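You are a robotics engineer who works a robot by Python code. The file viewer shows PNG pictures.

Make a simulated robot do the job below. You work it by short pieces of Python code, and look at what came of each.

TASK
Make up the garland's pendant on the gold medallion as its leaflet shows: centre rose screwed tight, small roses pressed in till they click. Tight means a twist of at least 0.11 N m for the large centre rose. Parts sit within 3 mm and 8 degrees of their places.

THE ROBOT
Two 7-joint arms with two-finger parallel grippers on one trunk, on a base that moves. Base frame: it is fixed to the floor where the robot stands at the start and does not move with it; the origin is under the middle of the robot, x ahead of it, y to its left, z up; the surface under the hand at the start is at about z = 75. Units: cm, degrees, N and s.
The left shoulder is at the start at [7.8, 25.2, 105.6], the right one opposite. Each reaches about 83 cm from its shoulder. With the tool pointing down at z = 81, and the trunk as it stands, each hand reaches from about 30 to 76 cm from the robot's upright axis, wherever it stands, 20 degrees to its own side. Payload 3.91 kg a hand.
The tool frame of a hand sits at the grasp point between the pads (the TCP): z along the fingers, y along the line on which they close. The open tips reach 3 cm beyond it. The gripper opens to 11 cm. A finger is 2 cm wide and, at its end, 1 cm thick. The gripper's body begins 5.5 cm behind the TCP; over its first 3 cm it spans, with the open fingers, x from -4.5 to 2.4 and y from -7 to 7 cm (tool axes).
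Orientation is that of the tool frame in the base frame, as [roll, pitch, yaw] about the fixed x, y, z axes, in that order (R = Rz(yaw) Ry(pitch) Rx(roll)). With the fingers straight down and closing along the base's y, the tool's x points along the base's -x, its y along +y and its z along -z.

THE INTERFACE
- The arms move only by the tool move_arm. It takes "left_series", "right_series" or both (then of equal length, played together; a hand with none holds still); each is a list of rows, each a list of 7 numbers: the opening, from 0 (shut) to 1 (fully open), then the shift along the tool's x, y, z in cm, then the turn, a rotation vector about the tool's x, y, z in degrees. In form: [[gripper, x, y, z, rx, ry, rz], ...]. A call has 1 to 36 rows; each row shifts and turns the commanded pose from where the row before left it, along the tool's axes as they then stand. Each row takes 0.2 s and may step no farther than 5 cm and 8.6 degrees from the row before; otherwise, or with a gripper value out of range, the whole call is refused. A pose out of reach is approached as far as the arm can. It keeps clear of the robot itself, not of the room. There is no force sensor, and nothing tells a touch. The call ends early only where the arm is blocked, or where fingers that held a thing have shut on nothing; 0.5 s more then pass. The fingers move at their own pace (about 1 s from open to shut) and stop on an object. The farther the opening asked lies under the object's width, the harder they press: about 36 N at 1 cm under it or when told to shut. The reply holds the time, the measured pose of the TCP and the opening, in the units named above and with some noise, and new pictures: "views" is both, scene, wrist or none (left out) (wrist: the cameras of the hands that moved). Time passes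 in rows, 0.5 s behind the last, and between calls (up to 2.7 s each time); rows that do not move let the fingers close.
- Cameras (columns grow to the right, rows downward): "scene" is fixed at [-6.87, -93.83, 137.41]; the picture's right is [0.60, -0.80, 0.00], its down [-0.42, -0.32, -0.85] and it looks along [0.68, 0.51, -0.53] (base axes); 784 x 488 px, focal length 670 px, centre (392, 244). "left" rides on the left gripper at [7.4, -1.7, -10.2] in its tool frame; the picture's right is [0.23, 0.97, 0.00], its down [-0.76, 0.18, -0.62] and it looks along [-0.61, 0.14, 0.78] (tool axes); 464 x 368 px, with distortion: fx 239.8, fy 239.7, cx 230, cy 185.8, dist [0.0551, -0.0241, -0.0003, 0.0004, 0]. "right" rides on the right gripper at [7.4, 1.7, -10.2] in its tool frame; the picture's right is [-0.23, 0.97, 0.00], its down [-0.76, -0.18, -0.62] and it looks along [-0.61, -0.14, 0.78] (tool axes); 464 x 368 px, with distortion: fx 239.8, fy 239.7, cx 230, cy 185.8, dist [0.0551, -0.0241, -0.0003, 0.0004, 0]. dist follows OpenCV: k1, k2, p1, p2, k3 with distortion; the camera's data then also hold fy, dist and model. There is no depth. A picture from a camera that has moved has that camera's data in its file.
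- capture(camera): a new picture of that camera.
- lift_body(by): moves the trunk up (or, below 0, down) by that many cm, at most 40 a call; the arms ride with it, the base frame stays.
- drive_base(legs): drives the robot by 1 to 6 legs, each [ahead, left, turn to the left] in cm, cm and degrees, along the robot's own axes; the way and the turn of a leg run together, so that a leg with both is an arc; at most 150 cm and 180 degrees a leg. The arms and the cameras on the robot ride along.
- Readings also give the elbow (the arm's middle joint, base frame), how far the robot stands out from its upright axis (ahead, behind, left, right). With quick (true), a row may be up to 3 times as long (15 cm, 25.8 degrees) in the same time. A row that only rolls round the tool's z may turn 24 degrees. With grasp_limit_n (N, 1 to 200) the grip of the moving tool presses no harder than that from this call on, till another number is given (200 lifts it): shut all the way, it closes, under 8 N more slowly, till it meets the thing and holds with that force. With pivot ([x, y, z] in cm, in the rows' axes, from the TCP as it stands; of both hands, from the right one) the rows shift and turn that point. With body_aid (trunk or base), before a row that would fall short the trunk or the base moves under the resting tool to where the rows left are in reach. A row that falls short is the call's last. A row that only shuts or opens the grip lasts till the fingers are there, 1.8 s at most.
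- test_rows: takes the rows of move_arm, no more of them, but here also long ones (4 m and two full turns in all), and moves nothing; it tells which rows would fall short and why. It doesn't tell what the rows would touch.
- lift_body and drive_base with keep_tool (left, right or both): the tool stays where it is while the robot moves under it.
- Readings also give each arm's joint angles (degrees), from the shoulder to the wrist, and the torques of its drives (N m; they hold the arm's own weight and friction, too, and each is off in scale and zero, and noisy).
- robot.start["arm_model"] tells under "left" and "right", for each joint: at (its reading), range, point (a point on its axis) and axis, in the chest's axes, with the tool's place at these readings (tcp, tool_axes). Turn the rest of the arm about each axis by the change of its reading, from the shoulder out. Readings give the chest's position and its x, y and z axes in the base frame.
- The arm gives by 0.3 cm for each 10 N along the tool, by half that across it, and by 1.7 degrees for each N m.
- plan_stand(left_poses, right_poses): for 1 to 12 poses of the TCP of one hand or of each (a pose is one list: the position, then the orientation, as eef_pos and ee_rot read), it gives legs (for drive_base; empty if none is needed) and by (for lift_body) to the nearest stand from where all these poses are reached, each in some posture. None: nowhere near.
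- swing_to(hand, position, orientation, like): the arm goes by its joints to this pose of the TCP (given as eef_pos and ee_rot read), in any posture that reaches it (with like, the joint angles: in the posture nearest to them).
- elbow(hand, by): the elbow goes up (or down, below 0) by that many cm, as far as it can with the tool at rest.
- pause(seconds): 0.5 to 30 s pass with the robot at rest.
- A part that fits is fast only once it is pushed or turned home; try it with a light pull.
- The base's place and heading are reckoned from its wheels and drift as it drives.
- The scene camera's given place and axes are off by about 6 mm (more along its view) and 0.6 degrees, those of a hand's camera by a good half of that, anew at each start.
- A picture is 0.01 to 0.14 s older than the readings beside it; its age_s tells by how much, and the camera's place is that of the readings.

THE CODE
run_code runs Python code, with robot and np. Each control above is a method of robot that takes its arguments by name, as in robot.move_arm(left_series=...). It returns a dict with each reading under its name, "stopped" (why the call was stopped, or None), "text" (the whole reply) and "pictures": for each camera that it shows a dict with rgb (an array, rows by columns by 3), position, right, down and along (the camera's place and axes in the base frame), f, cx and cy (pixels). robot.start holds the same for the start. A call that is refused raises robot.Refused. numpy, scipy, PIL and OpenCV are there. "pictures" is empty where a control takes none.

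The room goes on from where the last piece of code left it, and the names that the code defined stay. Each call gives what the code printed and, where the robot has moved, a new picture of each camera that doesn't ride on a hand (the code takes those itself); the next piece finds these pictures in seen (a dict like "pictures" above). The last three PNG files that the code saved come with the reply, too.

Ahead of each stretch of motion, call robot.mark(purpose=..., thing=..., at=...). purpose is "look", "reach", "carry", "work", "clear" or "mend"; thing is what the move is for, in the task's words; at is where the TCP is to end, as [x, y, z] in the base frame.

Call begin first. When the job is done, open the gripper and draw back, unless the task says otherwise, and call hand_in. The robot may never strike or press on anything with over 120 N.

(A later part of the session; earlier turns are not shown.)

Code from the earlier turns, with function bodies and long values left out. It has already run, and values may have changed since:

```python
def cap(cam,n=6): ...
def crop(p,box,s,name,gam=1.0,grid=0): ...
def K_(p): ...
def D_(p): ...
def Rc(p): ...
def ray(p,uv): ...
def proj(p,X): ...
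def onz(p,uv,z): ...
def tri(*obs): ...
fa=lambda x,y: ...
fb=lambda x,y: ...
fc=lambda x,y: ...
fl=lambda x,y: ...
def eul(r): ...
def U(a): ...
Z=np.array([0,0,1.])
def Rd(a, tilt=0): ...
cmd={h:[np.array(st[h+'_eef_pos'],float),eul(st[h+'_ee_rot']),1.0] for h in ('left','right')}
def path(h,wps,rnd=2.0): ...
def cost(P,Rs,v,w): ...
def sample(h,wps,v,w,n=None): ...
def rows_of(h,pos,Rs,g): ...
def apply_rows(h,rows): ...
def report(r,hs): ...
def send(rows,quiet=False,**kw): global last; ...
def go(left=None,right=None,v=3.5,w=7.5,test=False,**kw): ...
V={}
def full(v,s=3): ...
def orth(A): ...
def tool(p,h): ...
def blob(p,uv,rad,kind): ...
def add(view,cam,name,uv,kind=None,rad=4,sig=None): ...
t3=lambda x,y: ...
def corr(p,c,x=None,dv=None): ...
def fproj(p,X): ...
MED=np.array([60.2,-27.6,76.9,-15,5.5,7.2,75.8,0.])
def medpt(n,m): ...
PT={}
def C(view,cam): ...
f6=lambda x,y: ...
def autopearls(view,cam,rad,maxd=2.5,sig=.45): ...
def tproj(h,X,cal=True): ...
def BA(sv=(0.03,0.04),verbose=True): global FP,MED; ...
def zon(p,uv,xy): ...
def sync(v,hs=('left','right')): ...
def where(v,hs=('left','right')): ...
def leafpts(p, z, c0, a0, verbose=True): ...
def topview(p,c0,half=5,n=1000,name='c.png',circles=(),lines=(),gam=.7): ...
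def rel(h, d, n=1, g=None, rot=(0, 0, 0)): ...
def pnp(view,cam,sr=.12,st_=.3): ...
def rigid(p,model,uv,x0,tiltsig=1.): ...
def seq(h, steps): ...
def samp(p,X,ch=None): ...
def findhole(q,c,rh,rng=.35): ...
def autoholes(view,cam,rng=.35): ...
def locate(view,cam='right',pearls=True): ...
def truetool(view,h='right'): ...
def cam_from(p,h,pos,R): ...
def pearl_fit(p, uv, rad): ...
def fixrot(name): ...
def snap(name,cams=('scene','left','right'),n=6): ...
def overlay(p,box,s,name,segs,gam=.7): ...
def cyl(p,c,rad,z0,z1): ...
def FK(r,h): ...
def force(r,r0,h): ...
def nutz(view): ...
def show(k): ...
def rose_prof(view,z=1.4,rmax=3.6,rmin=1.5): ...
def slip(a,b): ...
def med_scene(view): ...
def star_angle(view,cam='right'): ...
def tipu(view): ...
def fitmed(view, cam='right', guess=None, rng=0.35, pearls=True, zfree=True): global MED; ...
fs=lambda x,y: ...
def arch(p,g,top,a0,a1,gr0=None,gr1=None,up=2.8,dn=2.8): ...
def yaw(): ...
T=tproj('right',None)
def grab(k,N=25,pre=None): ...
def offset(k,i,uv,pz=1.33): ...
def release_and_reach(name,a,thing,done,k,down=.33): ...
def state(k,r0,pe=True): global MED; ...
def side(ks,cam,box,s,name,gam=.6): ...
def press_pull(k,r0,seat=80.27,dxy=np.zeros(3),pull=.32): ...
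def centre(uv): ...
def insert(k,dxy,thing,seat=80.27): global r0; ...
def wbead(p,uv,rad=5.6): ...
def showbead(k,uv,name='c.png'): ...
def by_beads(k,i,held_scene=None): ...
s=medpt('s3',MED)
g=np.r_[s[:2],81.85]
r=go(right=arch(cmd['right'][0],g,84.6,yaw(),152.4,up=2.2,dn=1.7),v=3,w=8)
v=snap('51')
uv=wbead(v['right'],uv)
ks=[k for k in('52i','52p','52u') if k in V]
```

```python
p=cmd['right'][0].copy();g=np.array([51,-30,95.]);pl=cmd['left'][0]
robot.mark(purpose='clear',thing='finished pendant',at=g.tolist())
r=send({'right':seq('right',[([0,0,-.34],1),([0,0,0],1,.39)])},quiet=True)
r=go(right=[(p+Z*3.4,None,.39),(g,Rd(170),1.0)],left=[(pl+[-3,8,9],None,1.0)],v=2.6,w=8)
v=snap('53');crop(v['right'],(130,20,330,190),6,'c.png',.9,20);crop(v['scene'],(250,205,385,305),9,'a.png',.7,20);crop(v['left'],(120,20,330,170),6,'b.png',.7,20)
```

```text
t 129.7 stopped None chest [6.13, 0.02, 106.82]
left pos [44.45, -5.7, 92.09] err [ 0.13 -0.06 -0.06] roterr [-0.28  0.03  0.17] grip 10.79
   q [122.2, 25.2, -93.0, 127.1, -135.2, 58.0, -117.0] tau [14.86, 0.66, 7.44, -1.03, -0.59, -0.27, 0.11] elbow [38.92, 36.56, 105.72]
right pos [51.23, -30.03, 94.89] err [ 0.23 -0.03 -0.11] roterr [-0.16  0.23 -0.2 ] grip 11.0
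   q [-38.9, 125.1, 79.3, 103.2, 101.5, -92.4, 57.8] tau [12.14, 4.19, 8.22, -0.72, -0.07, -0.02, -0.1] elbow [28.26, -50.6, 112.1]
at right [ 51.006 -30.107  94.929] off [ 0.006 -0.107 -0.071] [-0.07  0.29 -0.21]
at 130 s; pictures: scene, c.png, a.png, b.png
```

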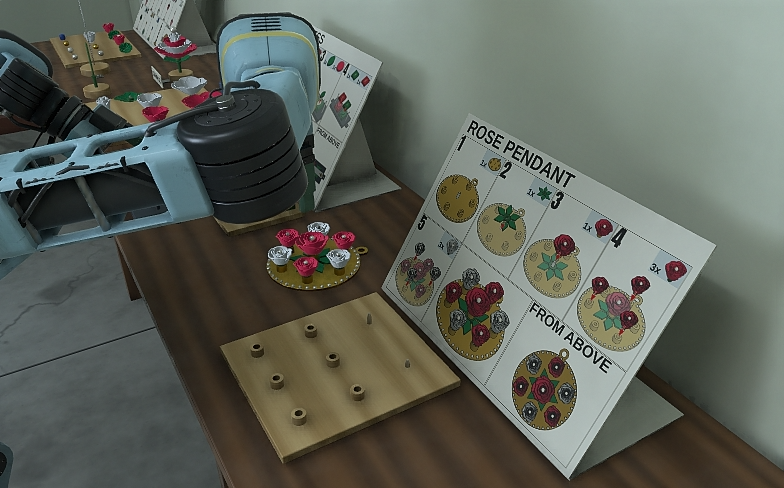

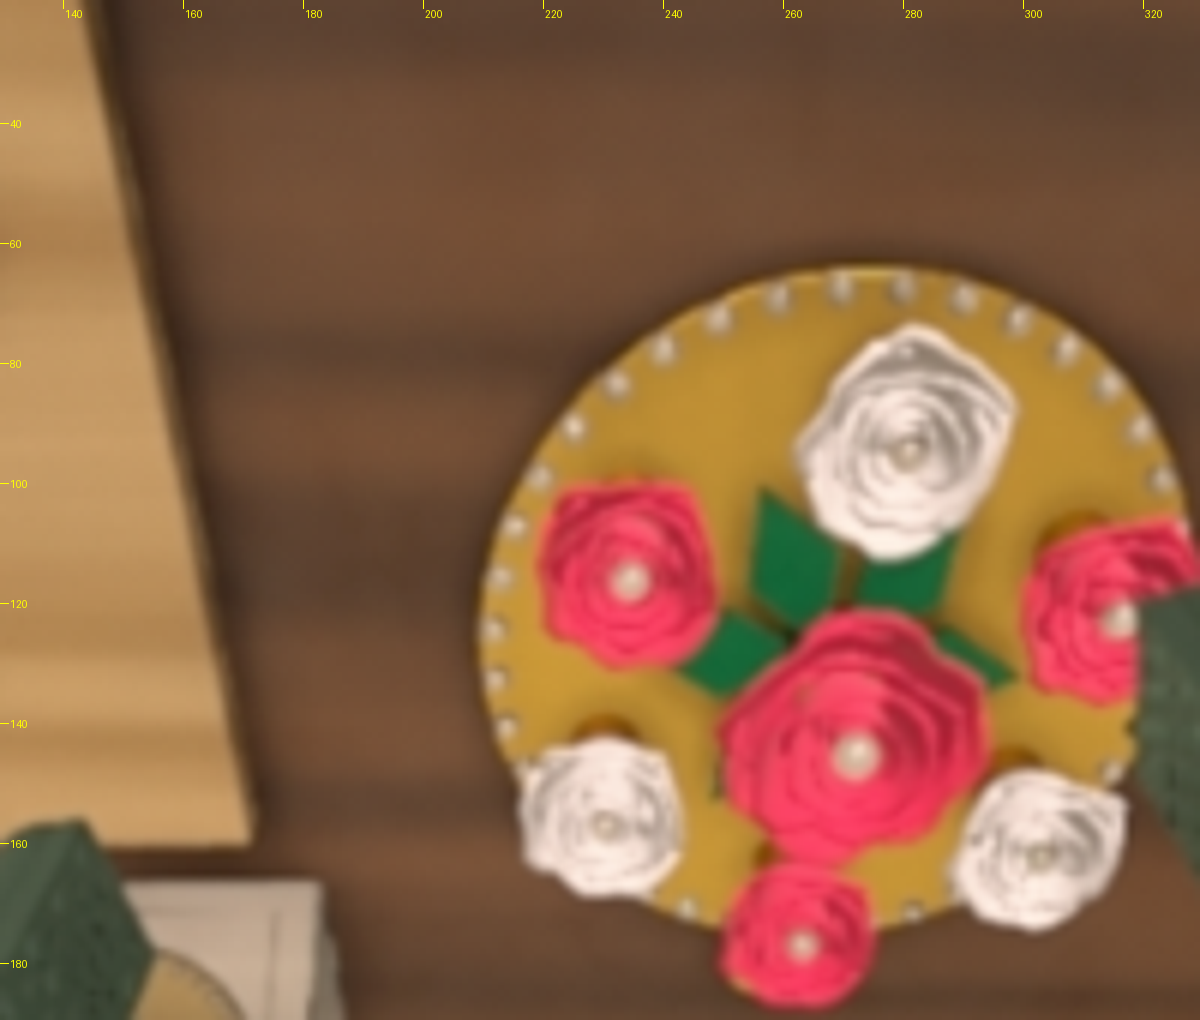

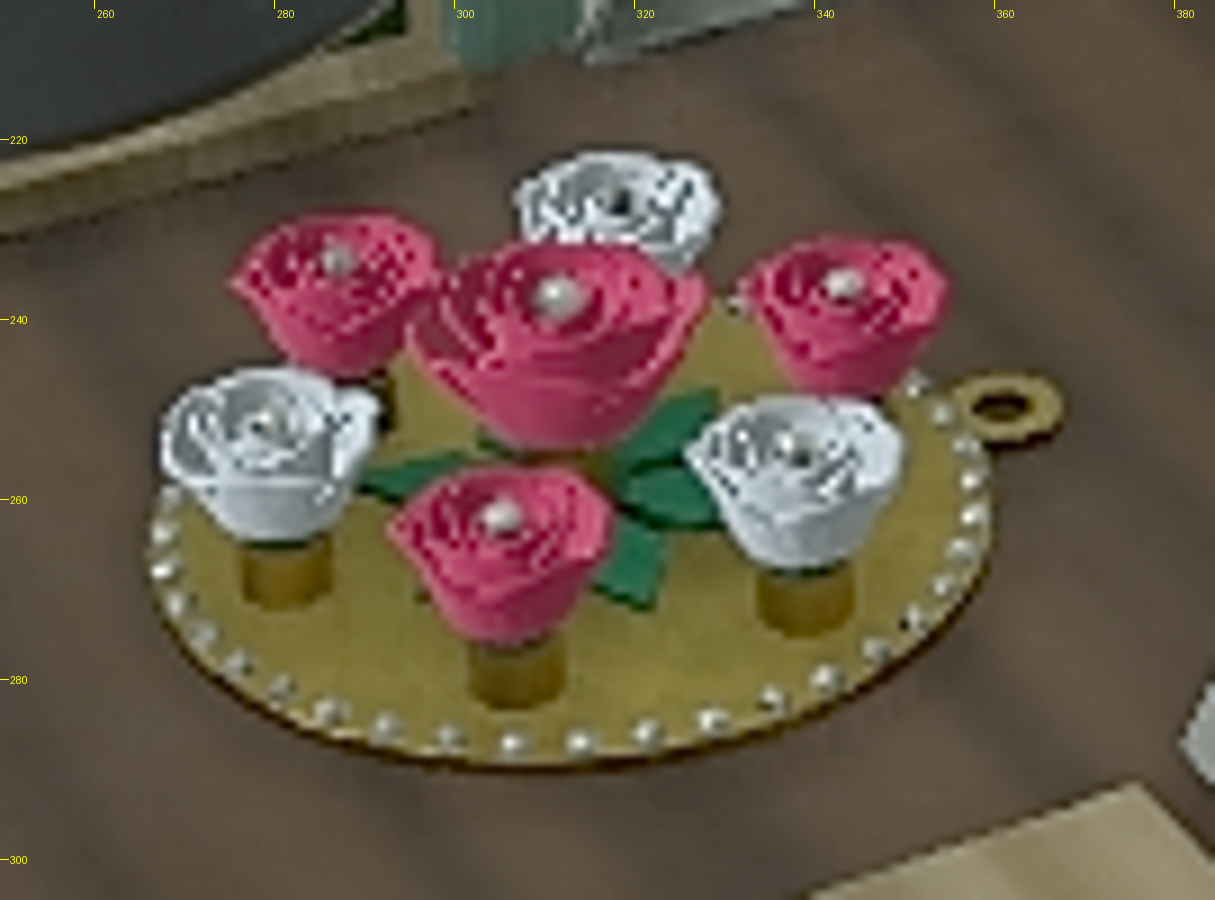

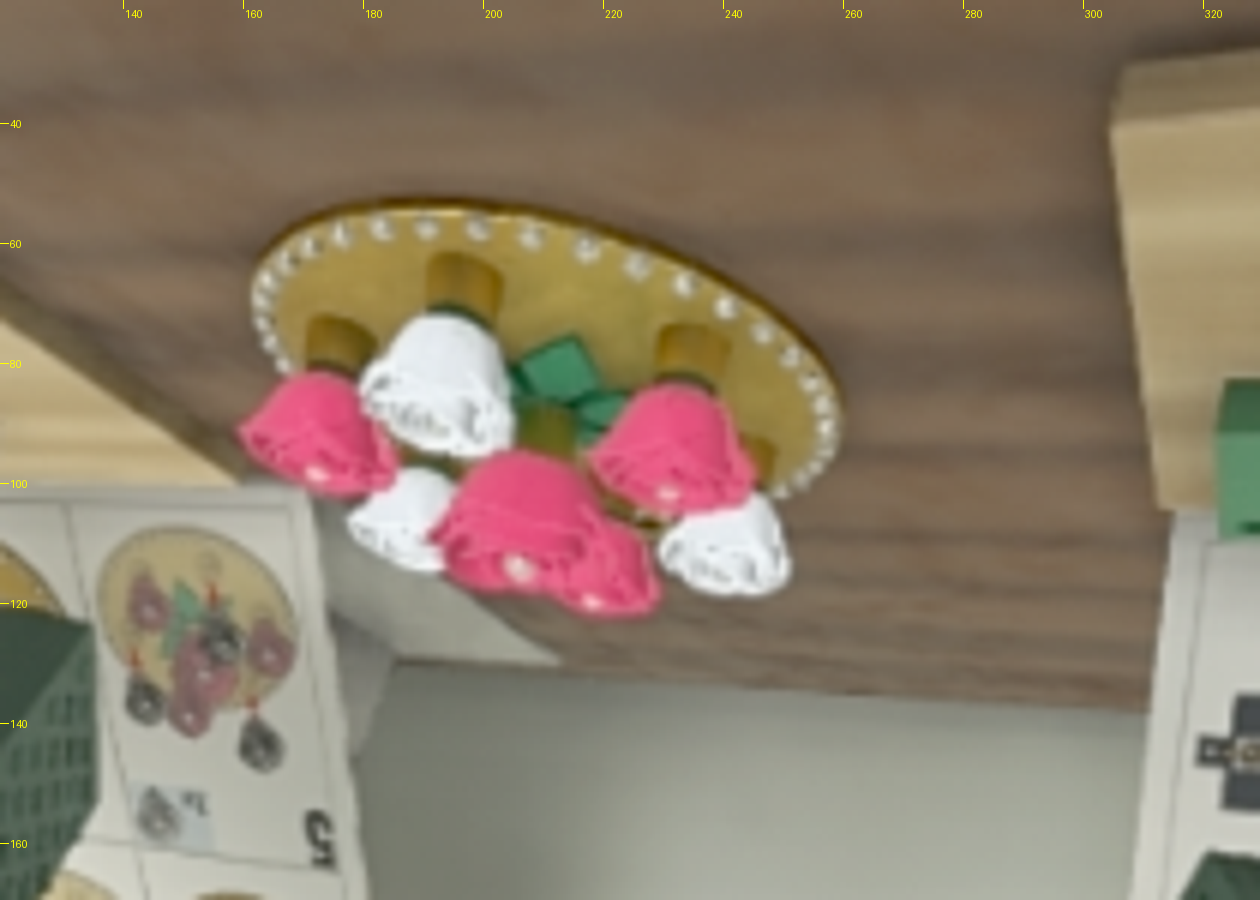

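```python
qr,qs=C('53','right'),C('53','scene');fr=lambda x,y:np.array([130+x/6,20+y/6]);f9=lambda x,y:np.array([250+x/9,205+y/9])
B_={0:((803,945),(845,285)),1:((1042,855),(620,202)),2:((1122,620),(338,260)),3:((908,452),(268,423)),4:((629,581),(503,516)),5:((606,823),(793,447)),'c':((856,756),(559,294))}
P={k:tri((qr,fr(*a)),(qs,f9(*b)))[0] for k,(a,b) in B_.items()}
for i in range(6): d=P[i]-P['c'];print(i,'r',np.hypot(*d[:2]).round(2),'angle',((np.degrees(np.arctan2(d[1],d[0]))-60*i+180)%360-180).round(1),'z',P[i][2])
print('centre',P['c']);c=onz(qr,fr(856,756),P['c'][2])
for u in((763,485),(1021,679)): d=onz(qr,fr(*u),P['c'][2]-4.05)-c;print('leaf tip r',np.hypot(*d[:2]).round(2),'angle-30',((np.degrees(np.arctan2(d[1],d[0]))-30)%60-60).round(1))
```

```text
0 r 5.55 angle -27.5 z 78.88
1 r 5.63 angle -27.9 z 78.74
2 r 5.55 angle -28.3 z 78.92
3 r 5.55 angle -28.0 z 78.88
4 r 5.53 angle -27.8 z 78.98
5 r 5.46 angle -28.5 z 78.91
centre [ 58.59 -27.76  80.13]
leaf tip r 4.34 angle-30 -28.7
leaf tip r 4.23 angle-30 -27.5
at 130 s; pictures: none, as the robot has not moved
```

Request:
hand_in()

```text
Handed in.
```

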